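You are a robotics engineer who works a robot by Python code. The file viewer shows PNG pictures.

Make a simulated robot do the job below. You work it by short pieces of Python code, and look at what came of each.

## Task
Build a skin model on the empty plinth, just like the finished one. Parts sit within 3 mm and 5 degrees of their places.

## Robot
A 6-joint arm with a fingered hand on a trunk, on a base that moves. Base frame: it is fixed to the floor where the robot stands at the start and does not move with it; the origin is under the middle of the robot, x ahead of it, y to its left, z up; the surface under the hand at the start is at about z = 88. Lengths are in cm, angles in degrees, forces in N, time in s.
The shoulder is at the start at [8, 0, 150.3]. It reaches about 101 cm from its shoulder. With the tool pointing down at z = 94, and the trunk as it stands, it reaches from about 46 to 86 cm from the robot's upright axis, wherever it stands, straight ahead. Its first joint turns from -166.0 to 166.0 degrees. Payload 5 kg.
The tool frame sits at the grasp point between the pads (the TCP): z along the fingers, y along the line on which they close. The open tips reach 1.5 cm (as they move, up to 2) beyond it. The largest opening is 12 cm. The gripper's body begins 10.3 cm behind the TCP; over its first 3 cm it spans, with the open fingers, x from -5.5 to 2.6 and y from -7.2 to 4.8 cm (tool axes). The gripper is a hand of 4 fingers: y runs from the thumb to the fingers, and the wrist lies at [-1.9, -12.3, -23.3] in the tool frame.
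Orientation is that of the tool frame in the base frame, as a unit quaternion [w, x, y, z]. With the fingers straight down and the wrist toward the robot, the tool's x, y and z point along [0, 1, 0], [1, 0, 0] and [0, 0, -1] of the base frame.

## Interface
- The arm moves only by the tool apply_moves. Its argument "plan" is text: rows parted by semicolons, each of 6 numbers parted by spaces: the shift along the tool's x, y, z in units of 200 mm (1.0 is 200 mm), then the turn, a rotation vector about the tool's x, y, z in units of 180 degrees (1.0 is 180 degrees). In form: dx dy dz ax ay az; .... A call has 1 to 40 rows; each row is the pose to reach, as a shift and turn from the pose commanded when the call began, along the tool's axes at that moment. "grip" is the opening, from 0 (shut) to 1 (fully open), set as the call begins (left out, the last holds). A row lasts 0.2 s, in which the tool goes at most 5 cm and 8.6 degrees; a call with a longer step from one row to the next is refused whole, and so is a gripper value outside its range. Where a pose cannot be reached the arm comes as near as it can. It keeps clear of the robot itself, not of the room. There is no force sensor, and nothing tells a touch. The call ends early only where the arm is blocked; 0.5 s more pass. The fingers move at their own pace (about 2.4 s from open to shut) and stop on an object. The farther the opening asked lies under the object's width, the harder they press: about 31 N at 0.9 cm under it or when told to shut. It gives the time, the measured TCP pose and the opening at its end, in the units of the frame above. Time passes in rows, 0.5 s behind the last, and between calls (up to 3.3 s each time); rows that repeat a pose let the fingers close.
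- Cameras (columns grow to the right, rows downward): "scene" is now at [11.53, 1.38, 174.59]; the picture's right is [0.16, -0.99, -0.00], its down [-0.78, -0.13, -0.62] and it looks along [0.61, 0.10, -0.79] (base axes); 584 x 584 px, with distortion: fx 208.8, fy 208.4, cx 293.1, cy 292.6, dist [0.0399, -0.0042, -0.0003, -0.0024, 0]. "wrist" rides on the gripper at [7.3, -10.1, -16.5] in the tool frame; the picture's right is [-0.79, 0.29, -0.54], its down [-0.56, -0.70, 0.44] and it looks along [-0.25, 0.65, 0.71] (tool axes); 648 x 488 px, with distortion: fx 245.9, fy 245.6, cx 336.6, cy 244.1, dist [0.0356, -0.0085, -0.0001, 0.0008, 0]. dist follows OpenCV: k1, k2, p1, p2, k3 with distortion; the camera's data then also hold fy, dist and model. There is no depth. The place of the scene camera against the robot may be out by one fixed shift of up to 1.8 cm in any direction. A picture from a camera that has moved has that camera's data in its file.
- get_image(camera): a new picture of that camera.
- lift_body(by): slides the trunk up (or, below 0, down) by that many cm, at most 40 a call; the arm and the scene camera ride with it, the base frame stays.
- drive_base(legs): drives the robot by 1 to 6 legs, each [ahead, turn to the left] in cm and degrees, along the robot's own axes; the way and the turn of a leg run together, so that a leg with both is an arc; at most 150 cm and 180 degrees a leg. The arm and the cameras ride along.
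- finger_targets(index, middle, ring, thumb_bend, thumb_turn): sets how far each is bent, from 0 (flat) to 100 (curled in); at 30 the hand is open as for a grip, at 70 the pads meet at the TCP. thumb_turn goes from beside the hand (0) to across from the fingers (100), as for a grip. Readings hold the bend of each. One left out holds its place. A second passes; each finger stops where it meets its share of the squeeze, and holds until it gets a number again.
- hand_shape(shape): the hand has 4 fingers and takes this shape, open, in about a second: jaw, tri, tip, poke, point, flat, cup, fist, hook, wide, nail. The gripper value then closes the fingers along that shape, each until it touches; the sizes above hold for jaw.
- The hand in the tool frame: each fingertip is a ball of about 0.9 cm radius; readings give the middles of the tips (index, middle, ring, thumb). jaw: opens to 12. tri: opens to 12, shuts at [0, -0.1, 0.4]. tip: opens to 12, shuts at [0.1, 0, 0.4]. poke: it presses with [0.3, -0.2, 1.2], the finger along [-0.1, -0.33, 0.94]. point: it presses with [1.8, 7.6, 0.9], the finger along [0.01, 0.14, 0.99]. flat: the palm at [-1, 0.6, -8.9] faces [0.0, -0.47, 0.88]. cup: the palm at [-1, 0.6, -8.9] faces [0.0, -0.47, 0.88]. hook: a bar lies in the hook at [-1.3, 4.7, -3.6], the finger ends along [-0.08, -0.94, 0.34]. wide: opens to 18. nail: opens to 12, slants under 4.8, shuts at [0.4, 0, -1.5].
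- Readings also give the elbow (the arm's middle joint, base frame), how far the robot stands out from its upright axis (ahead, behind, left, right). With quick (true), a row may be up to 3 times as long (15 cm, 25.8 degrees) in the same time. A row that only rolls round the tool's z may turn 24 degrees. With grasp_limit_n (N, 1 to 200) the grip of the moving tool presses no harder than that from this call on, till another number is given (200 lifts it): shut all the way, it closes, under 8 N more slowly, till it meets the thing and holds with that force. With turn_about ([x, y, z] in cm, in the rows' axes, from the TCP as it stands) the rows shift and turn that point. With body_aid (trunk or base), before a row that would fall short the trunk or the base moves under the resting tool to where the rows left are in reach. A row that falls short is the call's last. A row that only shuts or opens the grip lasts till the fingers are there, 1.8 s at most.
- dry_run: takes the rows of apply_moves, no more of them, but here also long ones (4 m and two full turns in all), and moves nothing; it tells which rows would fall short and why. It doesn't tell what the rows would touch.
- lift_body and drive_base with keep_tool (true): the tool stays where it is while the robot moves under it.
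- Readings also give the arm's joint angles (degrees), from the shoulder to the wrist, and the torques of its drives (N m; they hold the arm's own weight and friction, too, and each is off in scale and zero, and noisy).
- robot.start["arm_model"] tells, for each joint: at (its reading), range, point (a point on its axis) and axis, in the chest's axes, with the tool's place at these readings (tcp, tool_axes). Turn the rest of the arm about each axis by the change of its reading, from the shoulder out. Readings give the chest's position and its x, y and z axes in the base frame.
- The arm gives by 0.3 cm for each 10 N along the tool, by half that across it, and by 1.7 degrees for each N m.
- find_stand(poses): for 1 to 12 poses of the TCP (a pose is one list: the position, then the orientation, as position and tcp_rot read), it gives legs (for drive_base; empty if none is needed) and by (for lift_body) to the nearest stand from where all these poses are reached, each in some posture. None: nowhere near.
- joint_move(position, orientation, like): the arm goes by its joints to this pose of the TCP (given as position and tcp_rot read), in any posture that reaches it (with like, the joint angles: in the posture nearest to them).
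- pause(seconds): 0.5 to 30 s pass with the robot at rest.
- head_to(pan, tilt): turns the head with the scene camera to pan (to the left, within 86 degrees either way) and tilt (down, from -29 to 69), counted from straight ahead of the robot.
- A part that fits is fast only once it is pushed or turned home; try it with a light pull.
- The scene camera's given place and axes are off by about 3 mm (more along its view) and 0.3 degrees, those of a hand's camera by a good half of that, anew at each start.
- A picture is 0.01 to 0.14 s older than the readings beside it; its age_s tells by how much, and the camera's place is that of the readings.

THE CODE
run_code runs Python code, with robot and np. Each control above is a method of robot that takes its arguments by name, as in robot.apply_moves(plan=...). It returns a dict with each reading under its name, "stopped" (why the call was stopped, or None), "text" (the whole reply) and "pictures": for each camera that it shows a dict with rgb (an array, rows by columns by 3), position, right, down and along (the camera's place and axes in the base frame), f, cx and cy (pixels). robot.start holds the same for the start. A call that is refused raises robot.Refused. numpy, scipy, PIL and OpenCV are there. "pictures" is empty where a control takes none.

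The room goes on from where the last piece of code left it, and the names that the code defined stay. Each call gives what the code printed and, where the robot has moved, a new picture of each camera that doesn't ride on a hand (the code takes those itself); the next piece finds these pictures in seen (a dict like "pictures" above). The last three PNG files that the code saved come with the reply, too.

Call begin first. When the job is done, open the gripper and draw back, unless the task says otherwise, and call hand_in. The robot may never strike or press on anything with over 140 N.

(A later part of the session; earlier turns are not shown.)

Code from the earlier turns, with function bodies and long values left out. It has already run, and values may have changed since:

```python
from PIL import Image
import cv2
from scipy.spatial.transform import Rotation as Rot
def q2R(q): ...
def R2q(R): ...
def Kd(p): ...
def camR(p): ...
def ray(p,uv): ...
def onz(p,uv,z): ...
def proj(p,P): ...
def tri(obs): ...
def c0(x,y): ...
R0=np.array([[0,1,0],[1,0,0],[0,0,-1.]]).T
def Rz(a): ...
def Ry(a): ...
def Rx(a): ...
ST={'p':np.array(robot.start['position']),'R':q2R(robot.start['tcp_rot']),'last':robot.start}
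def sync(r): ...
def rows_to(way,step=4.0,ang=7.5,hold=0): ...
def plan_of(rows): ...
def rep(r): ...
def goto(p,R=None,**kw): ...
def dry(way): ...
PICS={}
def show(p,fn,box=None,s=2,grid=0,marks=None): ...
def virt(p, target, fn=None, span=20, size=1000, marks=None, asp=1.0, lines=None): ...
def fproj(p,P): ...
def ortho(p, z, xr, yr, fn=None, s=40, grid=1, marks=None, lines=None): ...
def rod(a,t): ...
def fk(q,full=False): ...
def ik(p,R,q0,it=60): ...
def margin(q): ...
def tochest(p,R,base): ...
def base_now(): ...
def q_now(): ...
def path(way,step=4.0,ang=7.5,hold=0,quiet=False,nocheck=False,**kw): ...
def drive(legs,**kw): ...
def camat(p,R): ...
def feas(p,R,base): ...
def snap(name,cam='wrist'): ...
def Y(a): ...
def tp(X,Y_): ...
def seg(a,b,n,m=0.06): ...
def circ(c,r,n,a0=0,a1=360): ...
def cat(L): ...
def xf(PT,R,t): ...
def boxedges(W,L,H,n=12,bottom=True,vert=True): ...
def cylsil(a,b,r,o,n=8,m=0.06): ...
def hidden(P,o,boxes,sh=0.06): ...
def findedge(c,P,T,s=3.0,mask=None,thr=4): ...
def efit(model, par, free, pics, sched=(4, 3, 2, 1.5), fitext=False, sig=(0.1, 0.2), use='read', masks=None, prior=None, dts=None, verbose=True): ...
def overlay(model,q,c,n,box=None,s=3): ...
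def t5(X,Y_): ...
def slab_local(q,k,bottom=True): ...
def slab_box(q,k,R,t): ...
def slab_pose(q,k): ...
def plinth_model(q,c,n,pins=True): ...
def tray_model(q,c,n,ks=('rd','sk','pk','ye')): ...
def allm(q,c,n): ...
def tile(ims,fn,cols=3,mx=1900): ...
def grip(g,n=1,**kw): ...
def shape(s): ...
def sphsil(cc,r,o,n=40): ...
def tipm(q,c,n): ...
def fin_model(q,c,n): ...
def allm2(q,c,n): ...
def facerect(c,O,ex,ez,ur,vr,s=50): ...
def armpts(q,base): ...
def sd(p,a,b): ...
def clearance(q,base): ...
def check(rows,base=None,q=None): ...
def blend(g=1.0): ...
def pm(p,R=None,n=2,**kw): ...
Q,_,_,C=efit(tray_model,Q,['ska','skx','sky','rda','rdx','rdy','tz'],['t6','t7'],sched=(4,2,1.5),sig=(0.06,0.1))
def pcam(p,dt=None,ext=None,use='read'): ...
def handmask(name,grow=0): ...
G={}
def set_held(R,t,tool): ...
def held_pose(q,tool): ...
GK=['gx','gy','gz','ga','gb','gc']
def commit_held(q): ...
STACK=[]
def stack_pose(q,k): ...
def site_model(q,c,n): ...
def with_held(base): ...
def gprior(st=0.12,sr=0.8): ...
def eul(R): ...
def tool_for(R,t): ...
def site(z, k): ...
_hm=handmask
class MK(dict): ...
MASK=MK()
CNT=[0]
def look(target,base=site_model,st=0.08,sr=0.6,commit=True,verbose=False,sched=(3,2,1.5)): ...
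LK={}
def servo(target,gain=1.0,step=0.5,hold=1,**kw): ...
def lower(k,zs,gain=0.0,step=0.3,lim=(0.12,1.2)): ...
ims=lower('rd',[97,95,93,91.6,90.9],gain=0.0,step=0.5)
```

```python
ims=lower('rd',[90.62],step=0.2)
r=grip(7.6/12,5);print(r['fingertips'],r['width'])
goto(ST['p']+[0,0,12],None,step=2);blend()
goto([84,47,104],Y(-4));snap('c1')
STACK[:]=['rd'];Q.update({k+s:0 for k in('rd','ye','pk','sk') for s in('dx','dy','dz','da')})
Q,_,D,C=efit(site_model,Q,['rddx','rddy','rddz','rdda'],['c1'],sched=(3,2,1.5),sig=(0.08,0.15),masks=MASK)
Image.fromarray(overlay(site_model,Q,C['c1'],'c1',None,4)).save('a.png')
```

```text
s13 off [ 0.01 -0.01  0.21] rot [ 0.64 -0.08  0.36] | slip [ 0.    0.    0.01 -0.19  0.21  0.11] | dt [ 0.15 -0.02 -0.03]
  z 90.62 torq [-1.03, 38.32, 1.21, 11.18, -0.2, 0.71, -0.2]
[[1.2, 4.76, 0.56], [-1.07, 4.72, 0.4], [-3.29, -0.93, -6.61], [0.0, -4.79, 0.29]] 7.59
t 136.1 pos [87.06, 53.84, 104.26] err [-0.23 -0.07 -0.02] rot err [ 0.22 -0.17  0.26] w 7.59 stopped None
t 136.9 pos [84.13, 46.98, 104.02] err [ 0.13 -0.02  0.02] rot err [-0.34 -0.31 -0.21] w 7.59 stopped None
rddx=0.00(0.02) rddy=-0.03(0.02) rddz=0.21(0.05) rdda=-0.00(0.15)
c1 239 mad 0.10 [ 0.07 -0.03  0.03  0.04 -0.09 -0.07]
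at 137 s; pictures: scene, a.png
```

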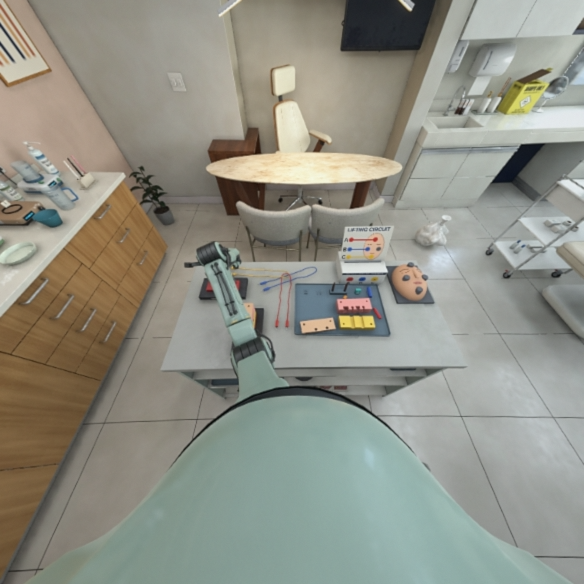

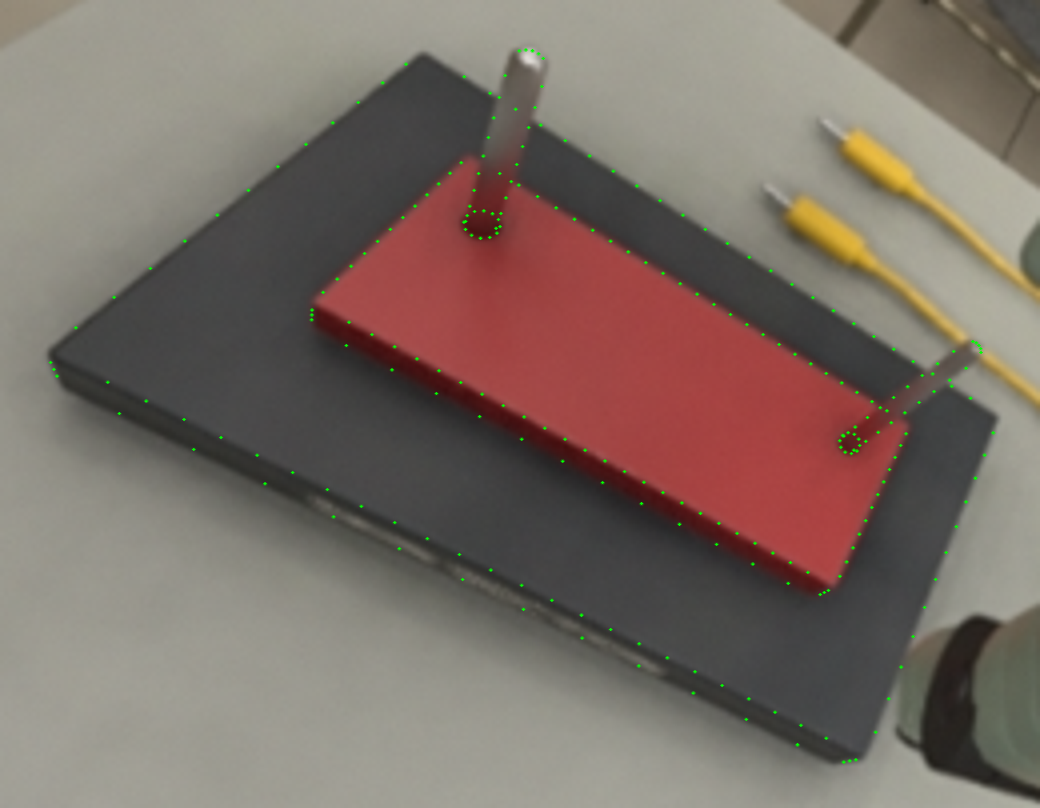

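```python
for k in('rd','ye','pk','sk'): Q[k+'dz']=0.2
c=pcam(PICS['k2']);tp_,tR=c['tool']
def onplane_tool(c,uv,x):
    tp_,tR=c['tool'];o=tR.T@(c['position']-tp_);v=ray(c,uv)@tR;return o+v*((x-o[0])/v[:,0])[:,None]
f=lambda X,Y_:(150+X/4,100+Y_/4)
print('index',onplane_tool(c,[f(748,595),f(790,545),f(875,460)],1.09))
print('middle',onplane_tool(c,[f(825,650),f(880,595),f(970,515)],-1.09))
print('index hinge caps',onplane_tool(c,[f(762,525),f(843,432)],1.09+0.9))
print('thumb hinge caps',onplane_tool(c,[f(648,1020),f(780,950)],1.0))
b=base_now()
for P in([52,-28,90.8],[52,-28,102],[50,-26,90.8],[50,-26,100]):
    print(P,[(y,feas(P,Y(y),b)[0]) for y in(45,38,30,20,-135,-142,-150,-160)])
```

```text
index [[ 1.09  4.84  0.39]
 [ 1.09  5.65 -0.96]
 [ 1.09  6.41 -3.79]]
middle [[-1.09  4.5   0.03]
 [-1.09  5.25 -1.76]
 [-1.09  6.   -4.51]]
index hinge caps [[ 1.99  5.4  -1.19]
 [ 1.99  6.58 -3.73]]
thumb hinge caps [[ 1.   -5.44 -2.26]
 [ 1.   -4.93 -5.46]]
[52, -28, 90.8] [(45, None), (38, None), (30, 20), (20, 32), (-135, 26), (-142, 24), (-150, 22), (-160, 22)]
[52, -28, 102] [(45, 10), (38, 11), (30, 13), (20, 16), (-135, 12), (-142, 9), (-150, 6), (-160, 3)]
[50, -26, 90.8] [(45, 11), (38, 25), (30, 25), (20, 27), (-135, 23), (-142, 20), (-150, 18), (-160, 15)]
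[50, -26, 100] [(45, 8), (38, 9), (30, 11), (20, 15), (-135, 11), (-142, 8), (-150, 5), (-160, 2)]
at 137 s; pictures: none, as the robot has not moved
```

```python
path([([84,34,110],None),([70,0,104],Y(-4))]);blend()
r=grip(11.5/12,3);print(r['fingertips']);ft=np.array(r['fingertips'])
R=Y(-4.5);mid=(ft[0]+ft[1])/2
Pg=np.array([66.55,-7.2,90.7])-R@mid
pm(Pg+[0,0,4],R);snap('y1')
_,_,D,C=efit(tray_model,Q,['yex','yey','yea'],['y1'],sched=(4,2,1.5),sig=(0.08,0.15),masks=MASK)
tm=lambda ks:(lambda q,c,n:tray_model(q,c,n,ks))
Image.fromarray(overlay(tm(('sk','pk','ye')),Q,C['y1'],'y1',(100,150,450,488),4)).save('a.png')
# rim height
print(tri([(pcam(PICS['t6']),(33/2.1,100+440/2.1)),(pcam(PICS['k1']),(150+143/4,100+820/4)),(pcam(PICS['t5']),t5(704,962))]))
```

```text
t 140.1 pos [70.14, -0.03, 104.34] err [ 0.14 -0.03  0.34] rot err [ 0.08  0.08 -0.05] w 7.59 stopped None
[[1.16, 6.61, 0.52], [-1.16, 6.65, 0.38], [-3.27, -0.85, -6.43], [0.03, -6.68, 0.27]]
t 147.9 pos [60.12, -6.72, 95.11] err [ 0.18 -0.04 -0.04] rot err [-0.   -0.   -0.12] w 11.08 stopped None
yex=62.60(0.02) yey=-6.87(0.02) yea=-184.84(0.21)
y1 291 mad 0.13 [-0.11 -0.01  0.06  0.03  0.07  0.01]
(array([60.19, 20.66, 89.17]), [array([-1.3,  0.6]), array([-0.1,  0.3]), array([ 1.3, -0.1])])
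at 148 s; pictures: scene, a.png
```

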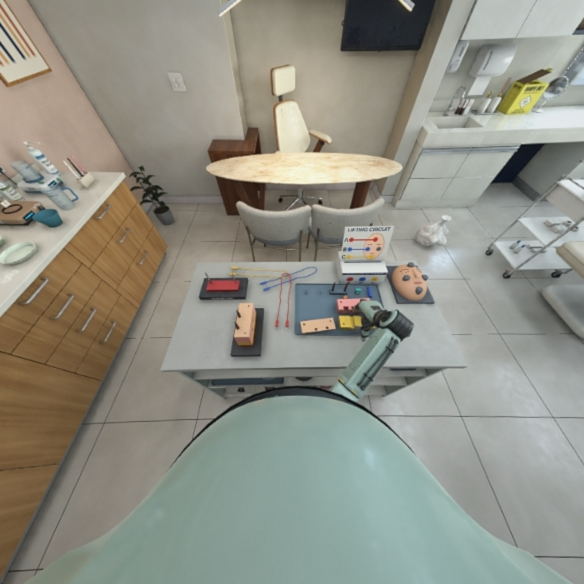

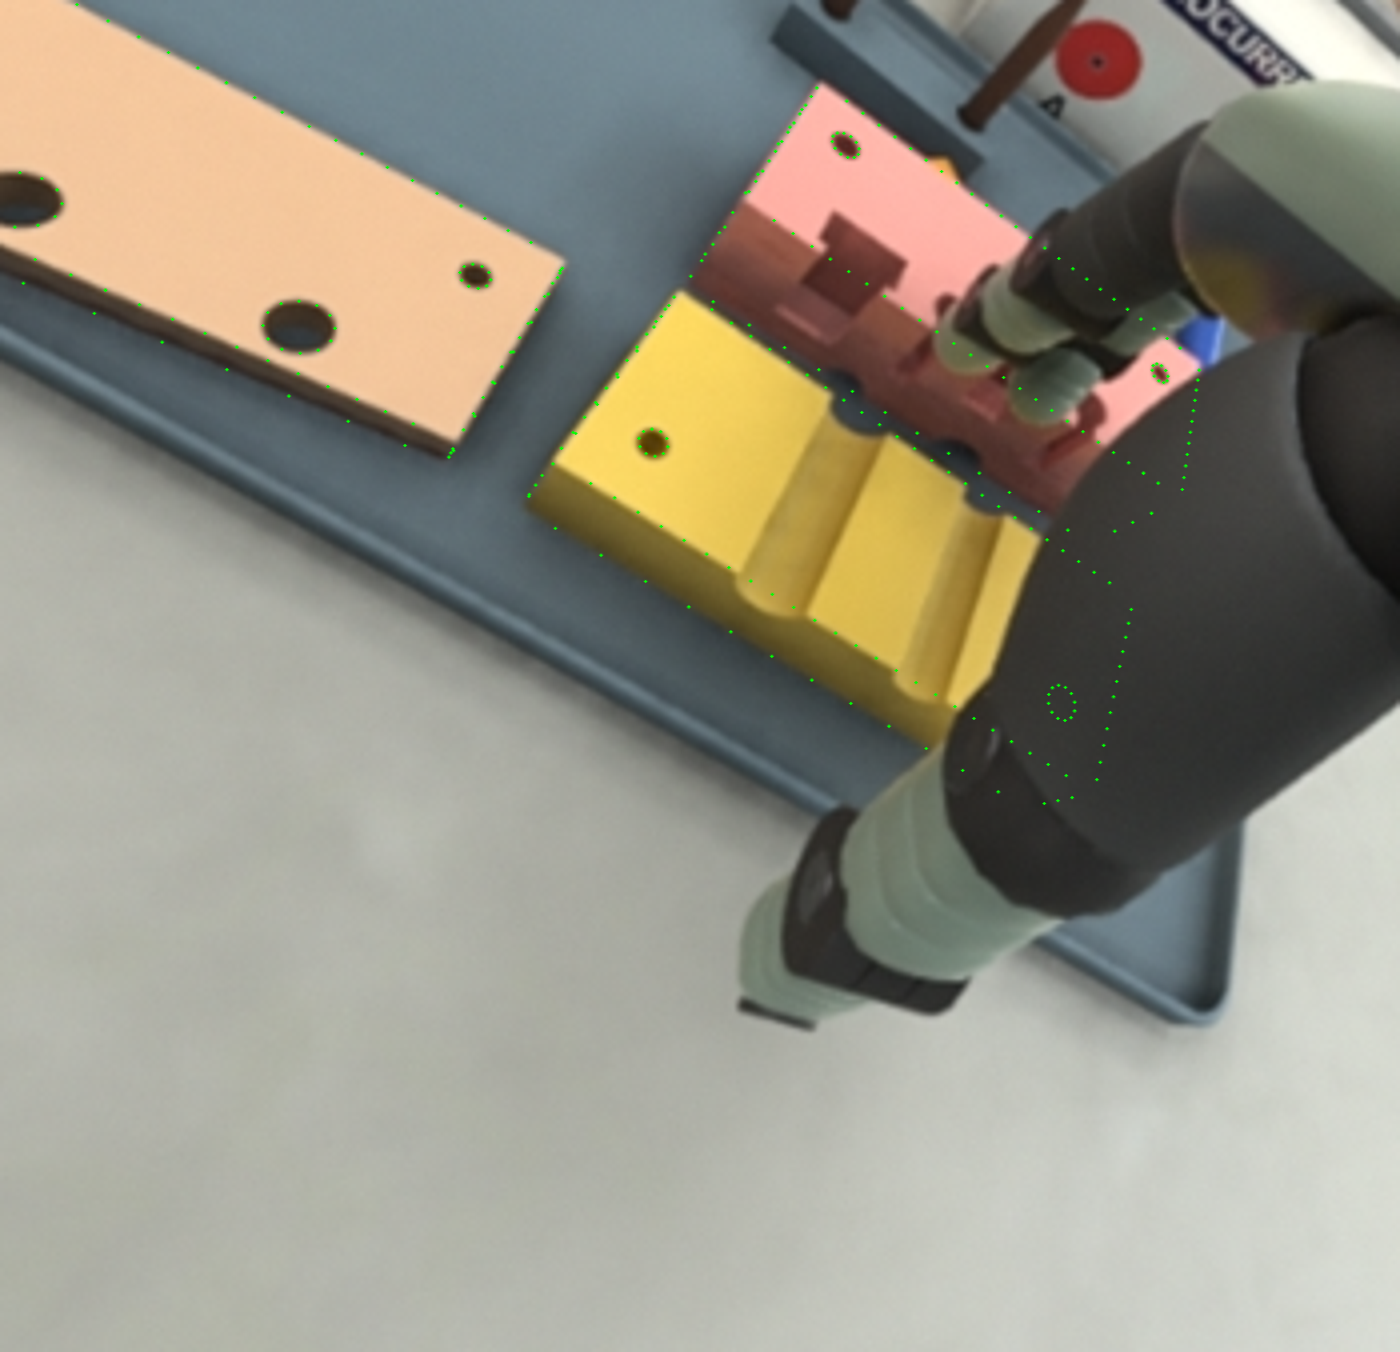

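```python
blend(0.7)
goto(Pg+[0,0,-0.25],None,step=1.0);snap('y2')
goto(ST['p']+R@[0,-1.3,0],None,step=0.3);snap('y3')
path([(ST['p']+R@[0,0.4,0],None,0.4),(ST['p']+R@[0,0.4,-4.5],None,1.5)]);snap('y4')
q=dict(Q);q['yex']-=1.0
Q,_,D,C=efit(tm(('sk','pk','ye')),q,['yex','yey','yea','pkx','pky','pka'],['y4'],sched=(5,3,2,1.5),sig=(0.08,0.15),masks=MASK)
tile([show('y2',None,(200,170,430,400),4),overlay(tm(('sk','pk','ye')),Q,C['y4'],'y4',(200,170,430,400),4)],'a.png',2)
```

```text
t 149.3 pos [60.01, -6.58, 90.87] err [ 0.07  0.1  -0.03] rot err [ 0.16 -0.17 -0.2 ] w 11.08 stopped None
t 150.8 pos [58.74, -6.39, 90.9] err [0.1  0.19 0.  ] rot err [0.08 0.08 0.13] w 11.07 stopped None
t 152.1 pos [59.11, -6.46, 95.51] err [0.07 0.15 0.11] rot err [-0.08  0.08 -0.04] w 11.07 stopped None
yex=61.66(0.03) yey=-6.91(0.02) yea=-183.25(0.22) pkx=71.03(0.04) pky=-7.38(0.02) pka=-3.29(0.29)
y4 277 mad 0.10 [-0.05 -0.07  0.01  0.04 -0.   -0.05]
at 152 s; pictures: scene, a.png
```

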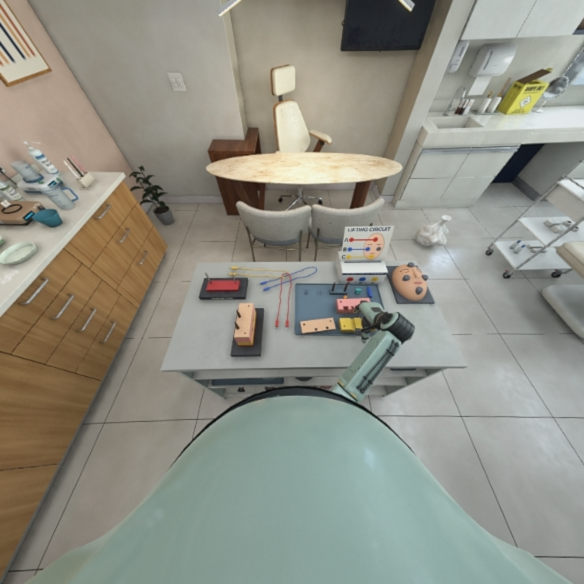

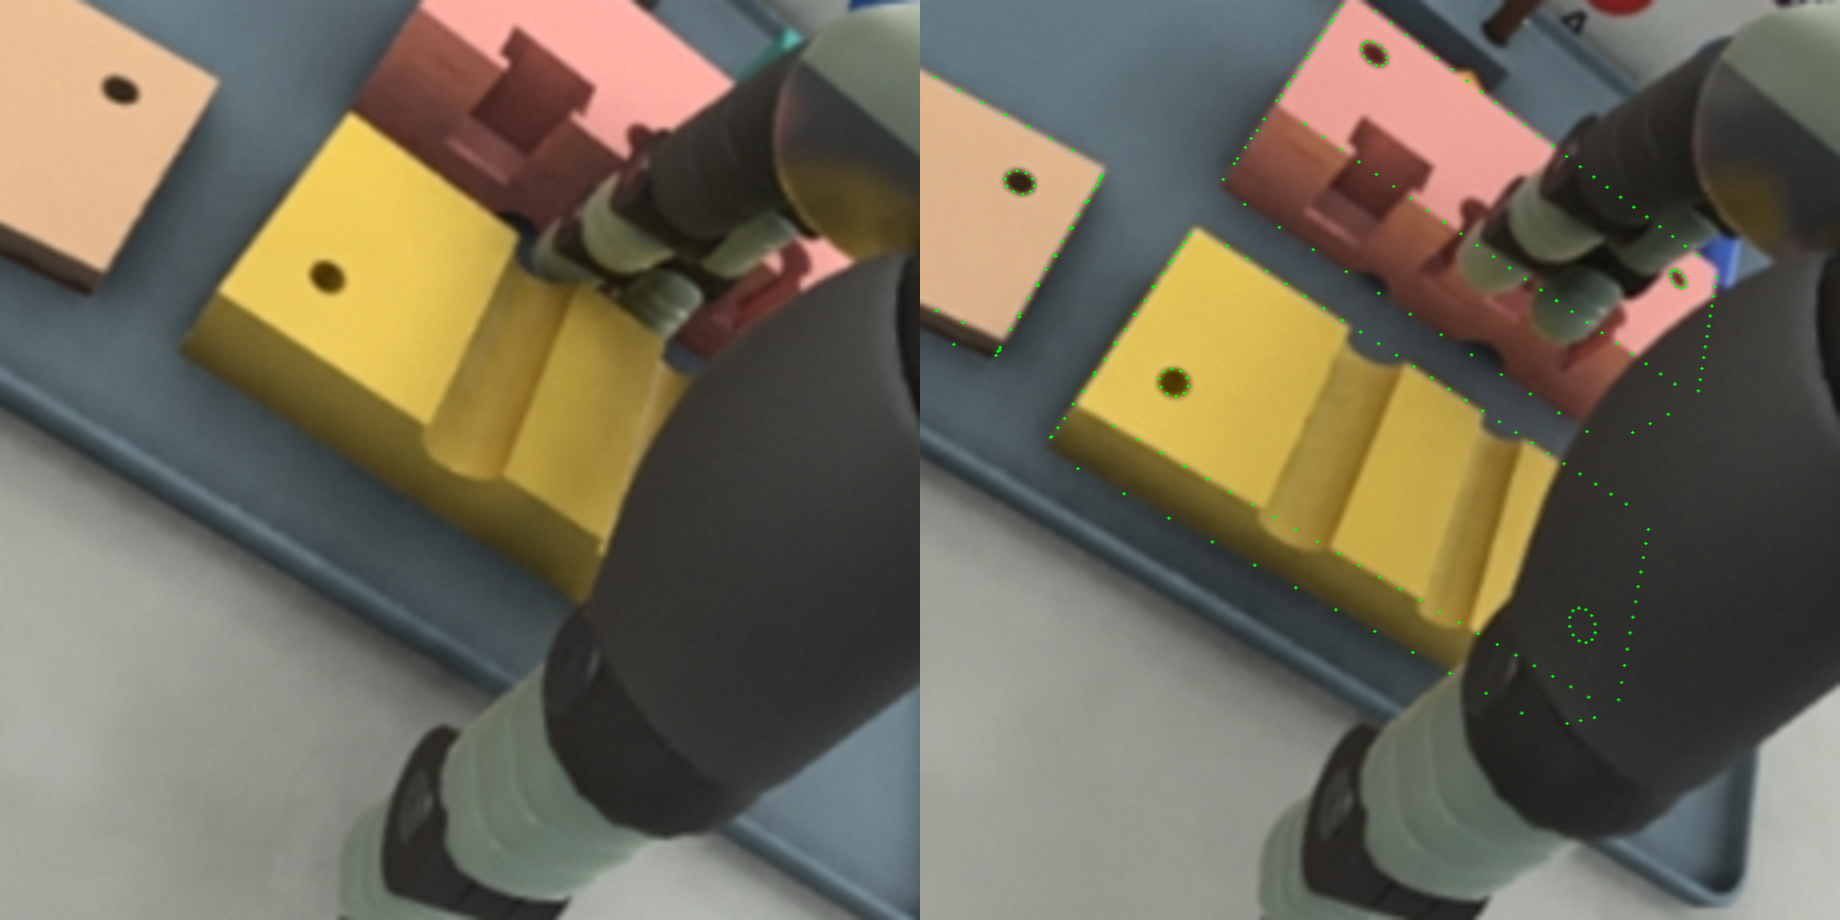

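```python
blend(0.7)
r=grip(6.7/12,3)
R=Y(Q['yea']+180);Pc=np.array([Q['yex'],Q['yey']-0.1,0])
pm(Pc+[0,0,94],R)
goto(Pc+[0,0,90.95],None,step=1.0,hold=1);snap('y5')
r=grip(0,6,grasp_limit_n=20);rep(r);print(r['fingertips']);snap('y6')
goto(Pc+[0,0,96],None,step=1.0);snap('y7');print(ST['last']['fingertips'])
tile([show(n,None,(200,200,420,420),2.8) for n in('y5','y6','y7')],'a.png',3)
```

```text
t 157.0 pos [61.71, -7.06, 94.18] err [ 0.05 -0.05  0.18] rot err [0.   0.   0.01] w 6.78 stopped None
t 158.2 pos [61.66, -6.97, 91.11] err [0.   0.04 0.16] rot err [-0.   -0.16  0.01] w 6.73 stopped None
t 160.4 pos [61.67, -6.97, 91.06] err [0.01 0.04 0.11] rot err [-0.08 -0.08  0.01] w 4.83 stopped None
[[1.11, 3.28, 0.45], [-1.1, 3.29, 0.49], [-3.31, -0.65, -7.68], [0.04, -3.52, 0.4]]
t 162.0 pos [61.59, -7.05, 96.15] err [-0.07 -0.04  0.15] rot err [-0.08 -0.08  0.01] w 4.78 stopped None
[[1.11, 3.28, 0.45], [-1.1, 3.29, 0.49], [-3.39, -0.4, -7.79], [0.04, -3.52, 0.4]]
at 162 s; pictures: scene, a.png
```

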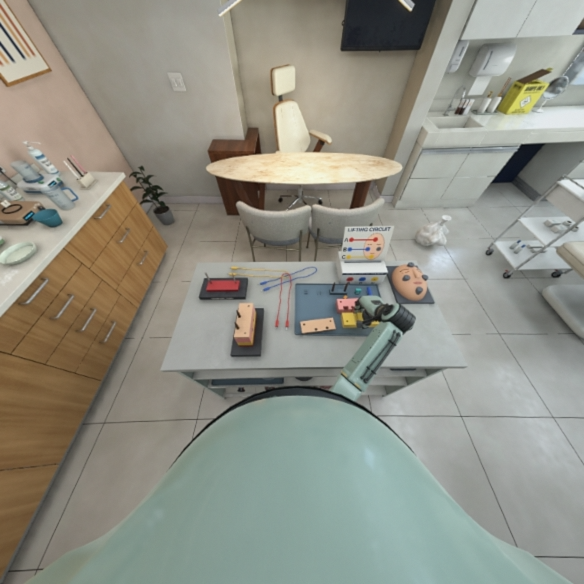

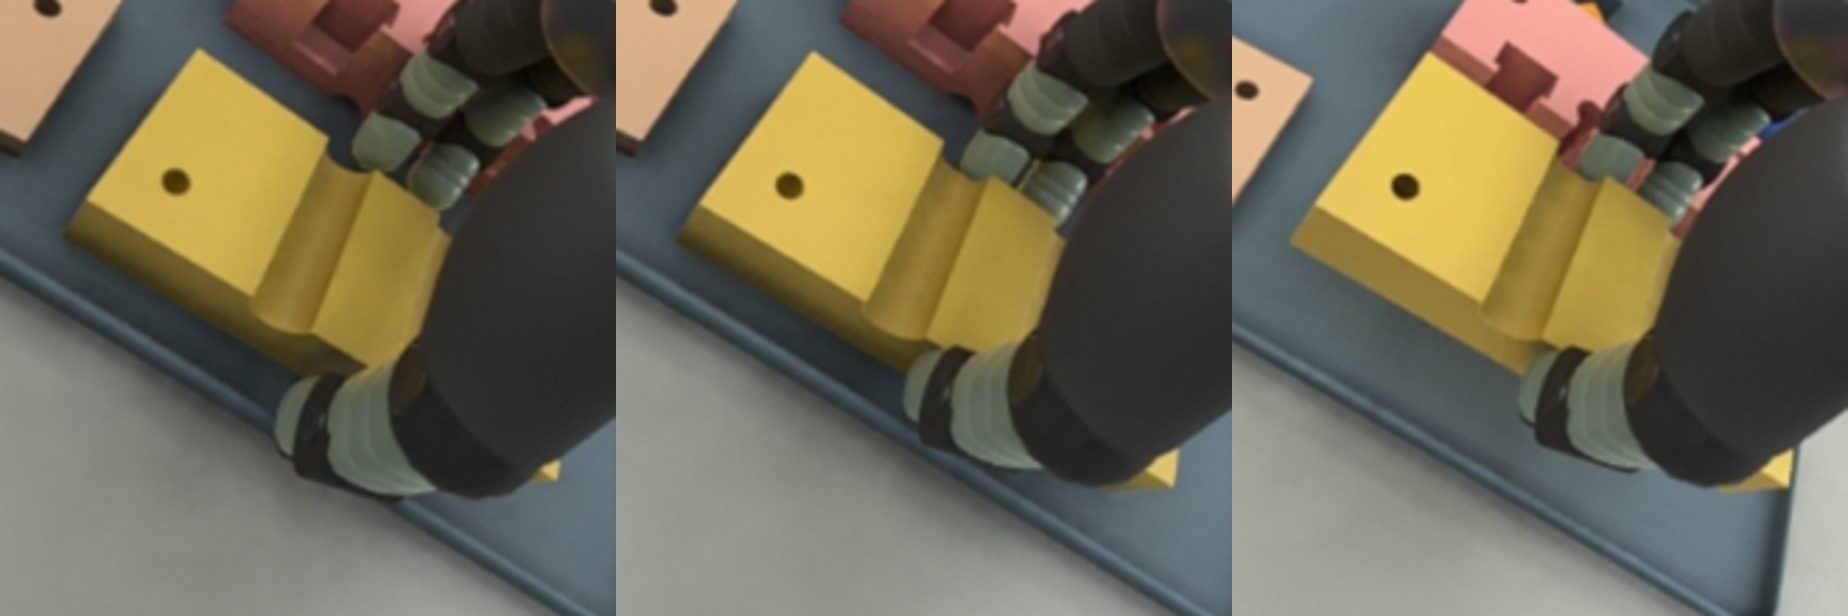

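```python
_,_,D,C=efit(tm(('sk','pk','ye')),Q,[],['y5'],sched=(3,2,1.5),sig=(0.08,0.15),masks=MASK)
G['k']='ye';set_held(*slab_pose(Q,'ye'),C['y5']['tool'])
q,_,_,C=efit(with_held(None),Q,GK,['y7'],sched=(4,3,2,1.5),sig=None,masks=MASK,prior=gprior())
commit_held(q);print(G['t'],eul(Y(180).T@G['R']))
def tbl(z): return Rz(208),np.array([51.5,-28.5,z+Q['yeH']])
P,R=tool_for(*tbl(88.4))
blend()
path([([58,-14,98],None),(P+[0,0,6],R)],step=3);pm(P+[0,0,1.2],R);snap('y8');print(ST['last']['joint torques'])
for dz in(0.3,0.1,-0.1):
    r=goto(P+[0,0,dz],None,step=0.3,hold=1);print(r['joint torques'])
snap('y9');tile([show(n,None,None,1.4) for n in('y8','y9')],'a.png',2)
```

```text
y5 243 mad 0.18 [-0.08 -0.03  0.04  0.07  0.04  0.06]
gx=0.14(0.03) gy=0.01(0.01) gz=-0.06(0.05) ga=-0.47(0.36) gb=-0.23(0.38) gc=0.07(0.20)
y7 68 mad 0.15 None
[ 0.12 -0.05 -0.33] [-0.4  -0.35 -0.02]
t 164.3 pos [51.8, -28.6, 96.75] err [ 0.19 -0.01 -0.19] rot err [ 0.07  0.3  -0.13] w 4.77 stopped None
t 166.6 pos [51.63, -28.51, 92.17] err [0.02 0.08 0.03] rot err [ 0.09 -0.12 -0.19] w 4.77 stopped None
[-0.7, 43.1, 0.63, 9.68, 1.85, -0.36, -0.15]
t 167.7 pos [51.69, -28.64, 91.35] err [ 0.08 -0.05  0.11] rot err [ 0.13 -0.27 -0.13] w 4.77 stopped None
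[-0.94, 43.22, 0.45, 10.79, 1.86, -0.42, -0.13]
t 168.2 pos [51.66, -28.63, 91.03] err [ 0.05 -0.04 -0.01] rot err [ 0.13 -0.27 -0.13] w 4.77 stopped None
[-0.83, 43.1, 1.15, 10.63, 1.89, -0.61, -0.05]
t 168.8 pos [51.56, -28.61, 91.01] err [-0.05 -0.02  0.17] rot err [ 0.13 -0.27 -0.13] w 4.77 stopped None
[-0.6, 42.49, 0.52, 10.77, 1.82, -0.48, -0.14]
at 169 s; pictures: scene, a.png
```

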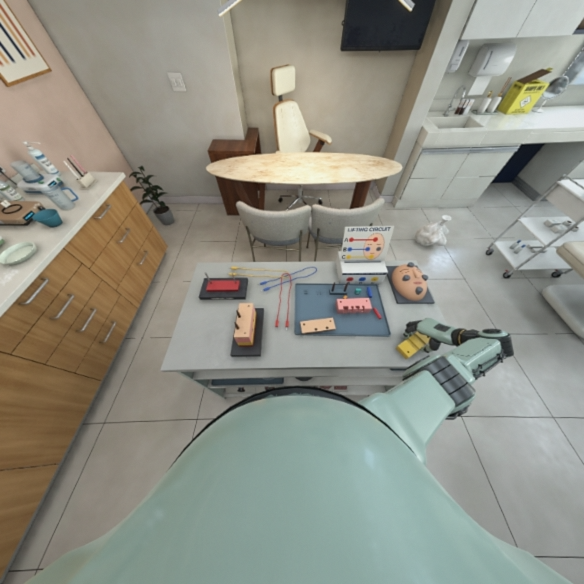

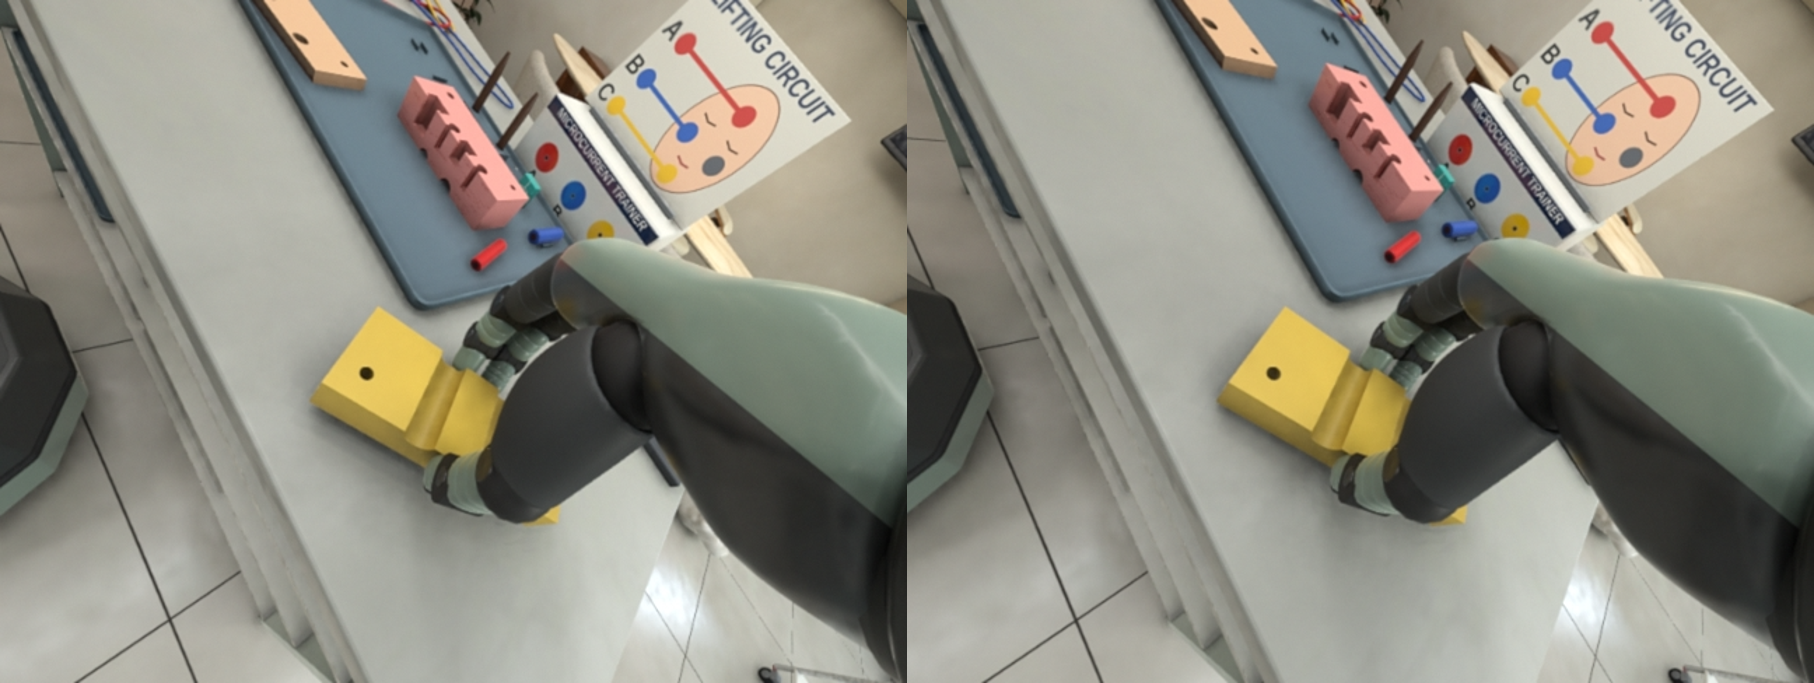

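```python
r=goto(P+[0,0,-0.3],None,step=0.3,hold=1);print(r['joint torques'])
r=grip(7.6/12,5);snap('y10')
goto(P+[0,0,8],None,step=2);blend();snap('y11')
path([(P+[0,0,8],Y(-60)),(P+[0,0,6],Y(-152))],ang=8);snap('y12')
Q.update(yex=51.5,yey=-28.5,yea=208,yez=88.3)
def one(k):
    def m(q,c,n):
        R=Rz(q[k+'a']);t=np.array([q[k+'x'],q[k+'y'],q.get(k+'z',q['tz'])+q[k+'H']])
        return (*xf(slab_local(q,k),R,t),[slab_box(q,k,R,t)])
    return m
Q,_,D,C=efit(one('ye'),Q,['yex','yey','yez','yea'],['y10','y11','y12'],sched=(4,3,2,1.5),sig=(0.06,0.12),masks=MASK)
tile([overlay(one('ye'),Q,C[n],n,(170,200,420,450),3.6) for n in('y11','y12')],'a.png',2)
```

```text
t 169.4 pos [51.64, -28.53, 90.69] err [0.03 0.06 0.05] rot err [ 0.13 -0.27 -0.13] w 4.77 stopped None
[-0.46, 43.44, 0.31, 10.09, 1.86, -0.51, -0.07]
t 173.0 pos [51.53, -28.65, 99.02] err [-0.08 -0.06  0.08] rot err [ 0.03 -0.21 -0.13] w 7.74 stopped None
t 178.1 pos [51.65, -28.62, 96.99] err [ 0.04 -0.03  0.05] rot err [-0.12  0.47 -0.01] w 7.74 stopped None
yex=51.45(0.04) yey=-28.57(0.04) yez=88.10(0.05) yea=207.28(0.12)
y10 64 mad 0.15 [-0.05 -0.13 -0.03  0.   -0.   -0.  ]
y11 72 mad 0.14 [ 0.01  0.03  0.04  0.01 -0.01 -0.02]
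y12 74 mad 0.11 [ 0.04  0.09 -0.01  0.07 -0.01  0.02]
at 178 s; pictures: scene, a.png
```

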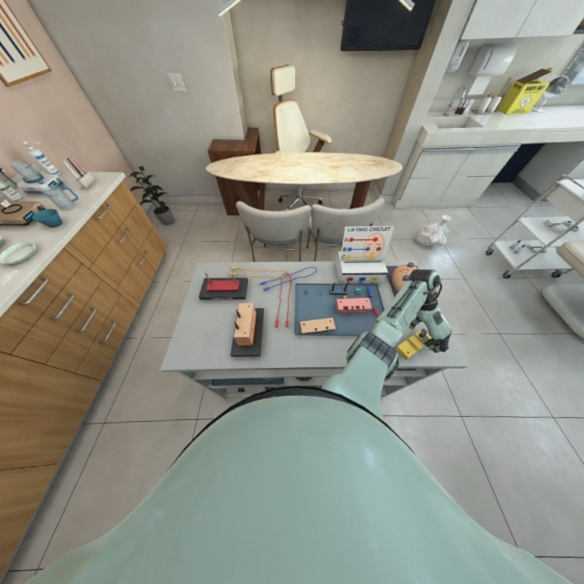

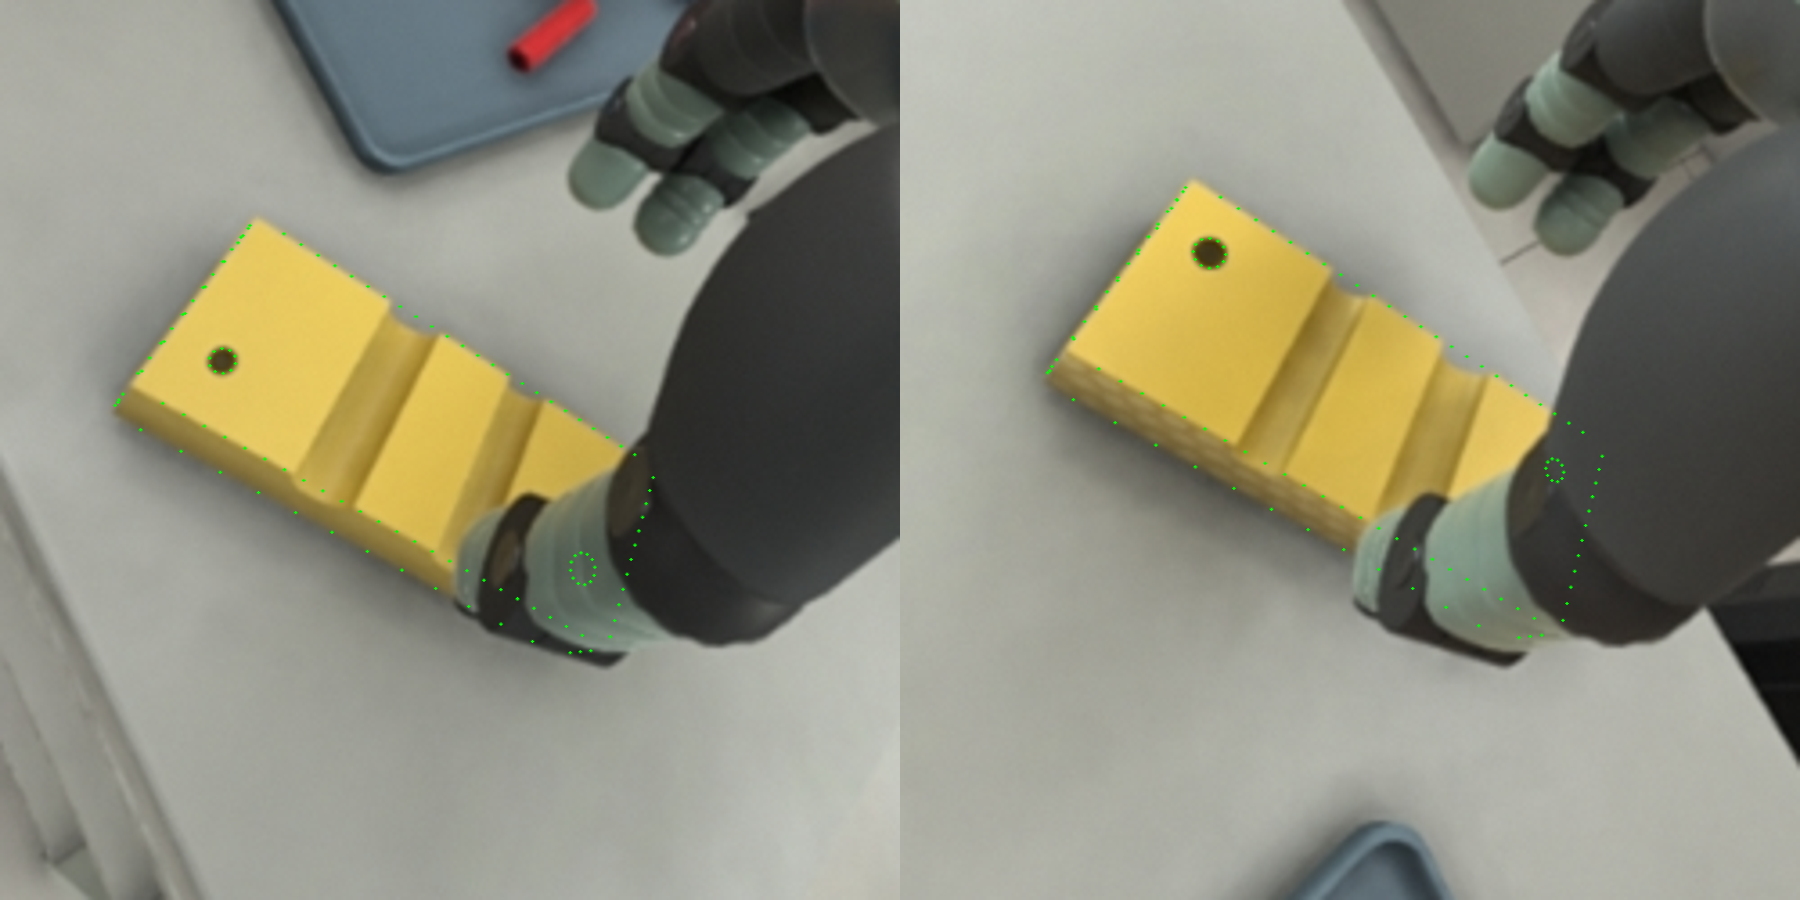

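```python
R=Y(Q['yea']);Pc=np.array([Q['yex'],Q['yey'],0])+R@[0.05,0,0]
blend();pm(Pc+[0,0,92.8],R)
goto(Pc+[0,0,90.25],None,step=1.0,hold=1);snap('y13')
r=grip(0,6,grasp_limit_n=22);rep(r);print(r['fingertips']);snap('y14')
goto(Pc+[0,0,97],None,step=1.0);snap('y15')
_,_,D,C=efit(one('ye'),Q,[],['y13'],sched=(3,2,1.5),sig=(0.06,0.12),masks=MASK)
set_held(Rz(Q['yea']),np.array([Q['yex'],Q['yey'],Q['yez']+Q['yeH']]),C['y13']['tool'])
q,_,_,C=efit(with_held(None),Q,GK,['y15'],sched=(4,3,2,1.5),sig=None,masks=MASK,prior=gprior())
commit_held(q);print(G['t'],eul(R0@G['R']))
P,R=tool_for(*site(101.6,'ye'))
path([([56,-22,100],Y(-90)),([66,-2,106],Y(-20)),([86,32,108],R),(P+[0,0,2.5],R)],step=3);blend();pm(P,R)
im=look(site(101.6,'ye'),verbose=True);Image.fromarray(im).save('a.png')
```

```text
t 178.9 pos [51.48, -28.57, 92.78] err [ 0.01  0.04 -0.02] rot err [-0.06 -0.1   0.04] w 7.74 stopped None
t 179.8 pos [51.56, -28.51, 90.23] err [ 0.09  0.1  -0.02] rot err [-0.06 -0.1   0.04] w 7.74 stopped None
t 182.6 pos [51.55, -28.51, 90.21] err [ 0.08  0.1  -0.04] rot err [ 0.1  -0.06 -0.06] w 4.86 stopped None
[[1.17, 3.18, 0.54], [-1.17, 3.39, 0.34], [-3.19, -0.66, -7.84], [-0.01, -3.73, 0.39]]
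t 184.4 pos [51.48, -28.64, 96.95] err [ 0.01 -0.03 -0.05] rot err [ 0.1  -0.06 -0.06] w 4.89 stopped None

y13 67 mad 0.16 [ 0.01  0.11 -0.01 -0.03  0.01 -0.02]
gx=-0.21(0.03) gy=0.02(0.01) gz=-0.15(0.05) ga=0.77(0.40) gb=-0.14(0.37) gc=-0.30(0.23)
y15 70 mad 0.20 None
[ 0.14 -0.01 -0.61] [ 0.65 -0.14 -0.21]
t 193.6 pos [87.14, 53.74, 106.71] err [-0.16  0.11  0.35] rot err [-0.01 -0.16  0.22] w 4.84 stopped None
t 195.3 pos [87.32, 53.5, 103.84] err [ 0.02 -0.13 -0.02] rot err [-0.09 -0.07  0.22] w 4.82 stopped None
gx=-0.03(0.02) gy=-0.03(0.01) gz=-0.05(0.05) ga=-0.15(0.33) gb=-0.17(0.34) gc=0.60(0.18)
s14 172 mad 0.15 [ 0.04  0.02  0.03  0.06 -0.   -0.05]
s14 off [ 0.08 -0.14 -0.04] rot [-0.16 -0.33  0.75] | slip [-0.03 -0.03 -0.05 -0.15 -0.17  0.6 ] | dt [0.04 0.02 0.03]
at 195 s; pictures: scene, a.png
```

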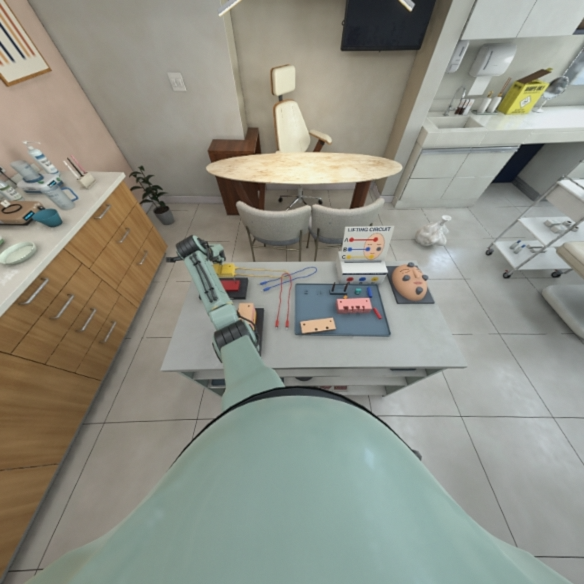

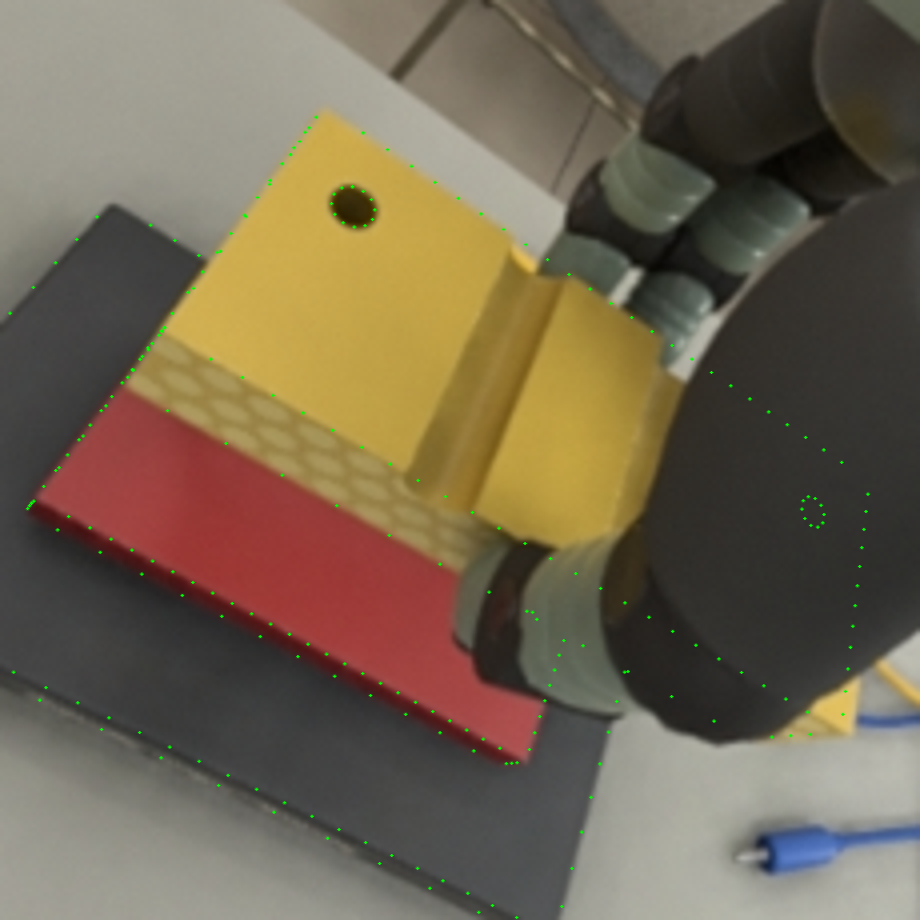

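```python
ims=[]
servo(site(100.9,'ye'));ims.append(look(site(100.9,'ye')))
servo(site(100.75,'ye'),0.7);ims.append(look(site(100.75,'ye')))
off=LK['obj'][1]-site(100.75,'ye')[1]
if np.abs(off[:2]).max()<0.09:
    ims+=lower('ye',[100.3,99.9,99.4,98.6,97.4],gain=0.3)
tile(ims[-2:],'a.png',2)
```

```text
t 196.0 pos [87.3, 53.76, 103.27] err [ 0.07 -0.02  0.07] rot err [ 0.39  0.06 -0.01] w 4.82 stopped None
s15 off [0.01 0.03 0.04] rot [ 0.37  0.17 -0.25] | slip [ 0.    0.   -0.   -0.04 -0.03  0.  ] | dt [ 0.06 -0.05  0.02]
t 196.7 pos [87.12, 53.71, 102.9] err [-0.1  -0.05 -0.12] rot err [ 0.09  0.27 -0.18] w 4.82 stopped None
s16 off [-0.07  0.01 -0.12] rot [-0.28  0.16 -0.27] | slip [ 0.    0.   -0.01 -0.06 -0.01 -0.01] | dt [ 0.1  -0.01  0.03]
s17 off [-0.01 -0.    0.14] rot [-0.27  0.13 -0.27] | slip [ 0.    0.    0.   -0.03 -0.03  0.01] | dt [ 0.06 -0.02  0.03]
  z 100.3 torq [0.03, 42.64, 0.31, 13.59, -0.6, 1.29, -0.18]
s18 off [ 0.07  0.09 -0.02] rot [-0.83  0.2  -0.1 ] | slip [ 0.01  0.08 -0.04 -0.51  0.1  -0.35] | dt [ 0.09 -0.02  0.01]
  z 99.9 torq [0.32, 41.12, 0.37, 12.38, -0.48, 1.3, -0.12]
s19 off [0.01 0.17 0.15] rot [-1.49 -0.47  0.5 ] | slip [ 0.01  0.   -0.07 -0.99 -0.32  0.5 ] | dt [ 0.12 -0.04  0.  ]
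  z 99.4 torq [0.27, 34.35, 0.17, 9.68, -0.6, 0.18, -0.34]
s20 off [ 0.09  0.01 -0.35] rot [-0.79 -0.35  0.23] | slip [ 0.06 -0.06  0.03 -0.03  0.01  0.09] | dt [ 0.11 -0.06  0.  ]
  z 98.6 torq [-0.79, 41.94, 0.52, 11.79, -0.28, 0.63, -0.22]
s21 off [0.11 0.01 0.12] rot [-0.7  -0.31  0.41] | slip [ 0.01 -0.    0.   -0.05  0.05  0.17] | dt [0.11 0.03 0.03]
  z 97.4 torq [-1.55, 39.85, 1.01, 12.0, -0.31, 0.68, -0.19]
at 201 s; pictures: scene, a.png
```

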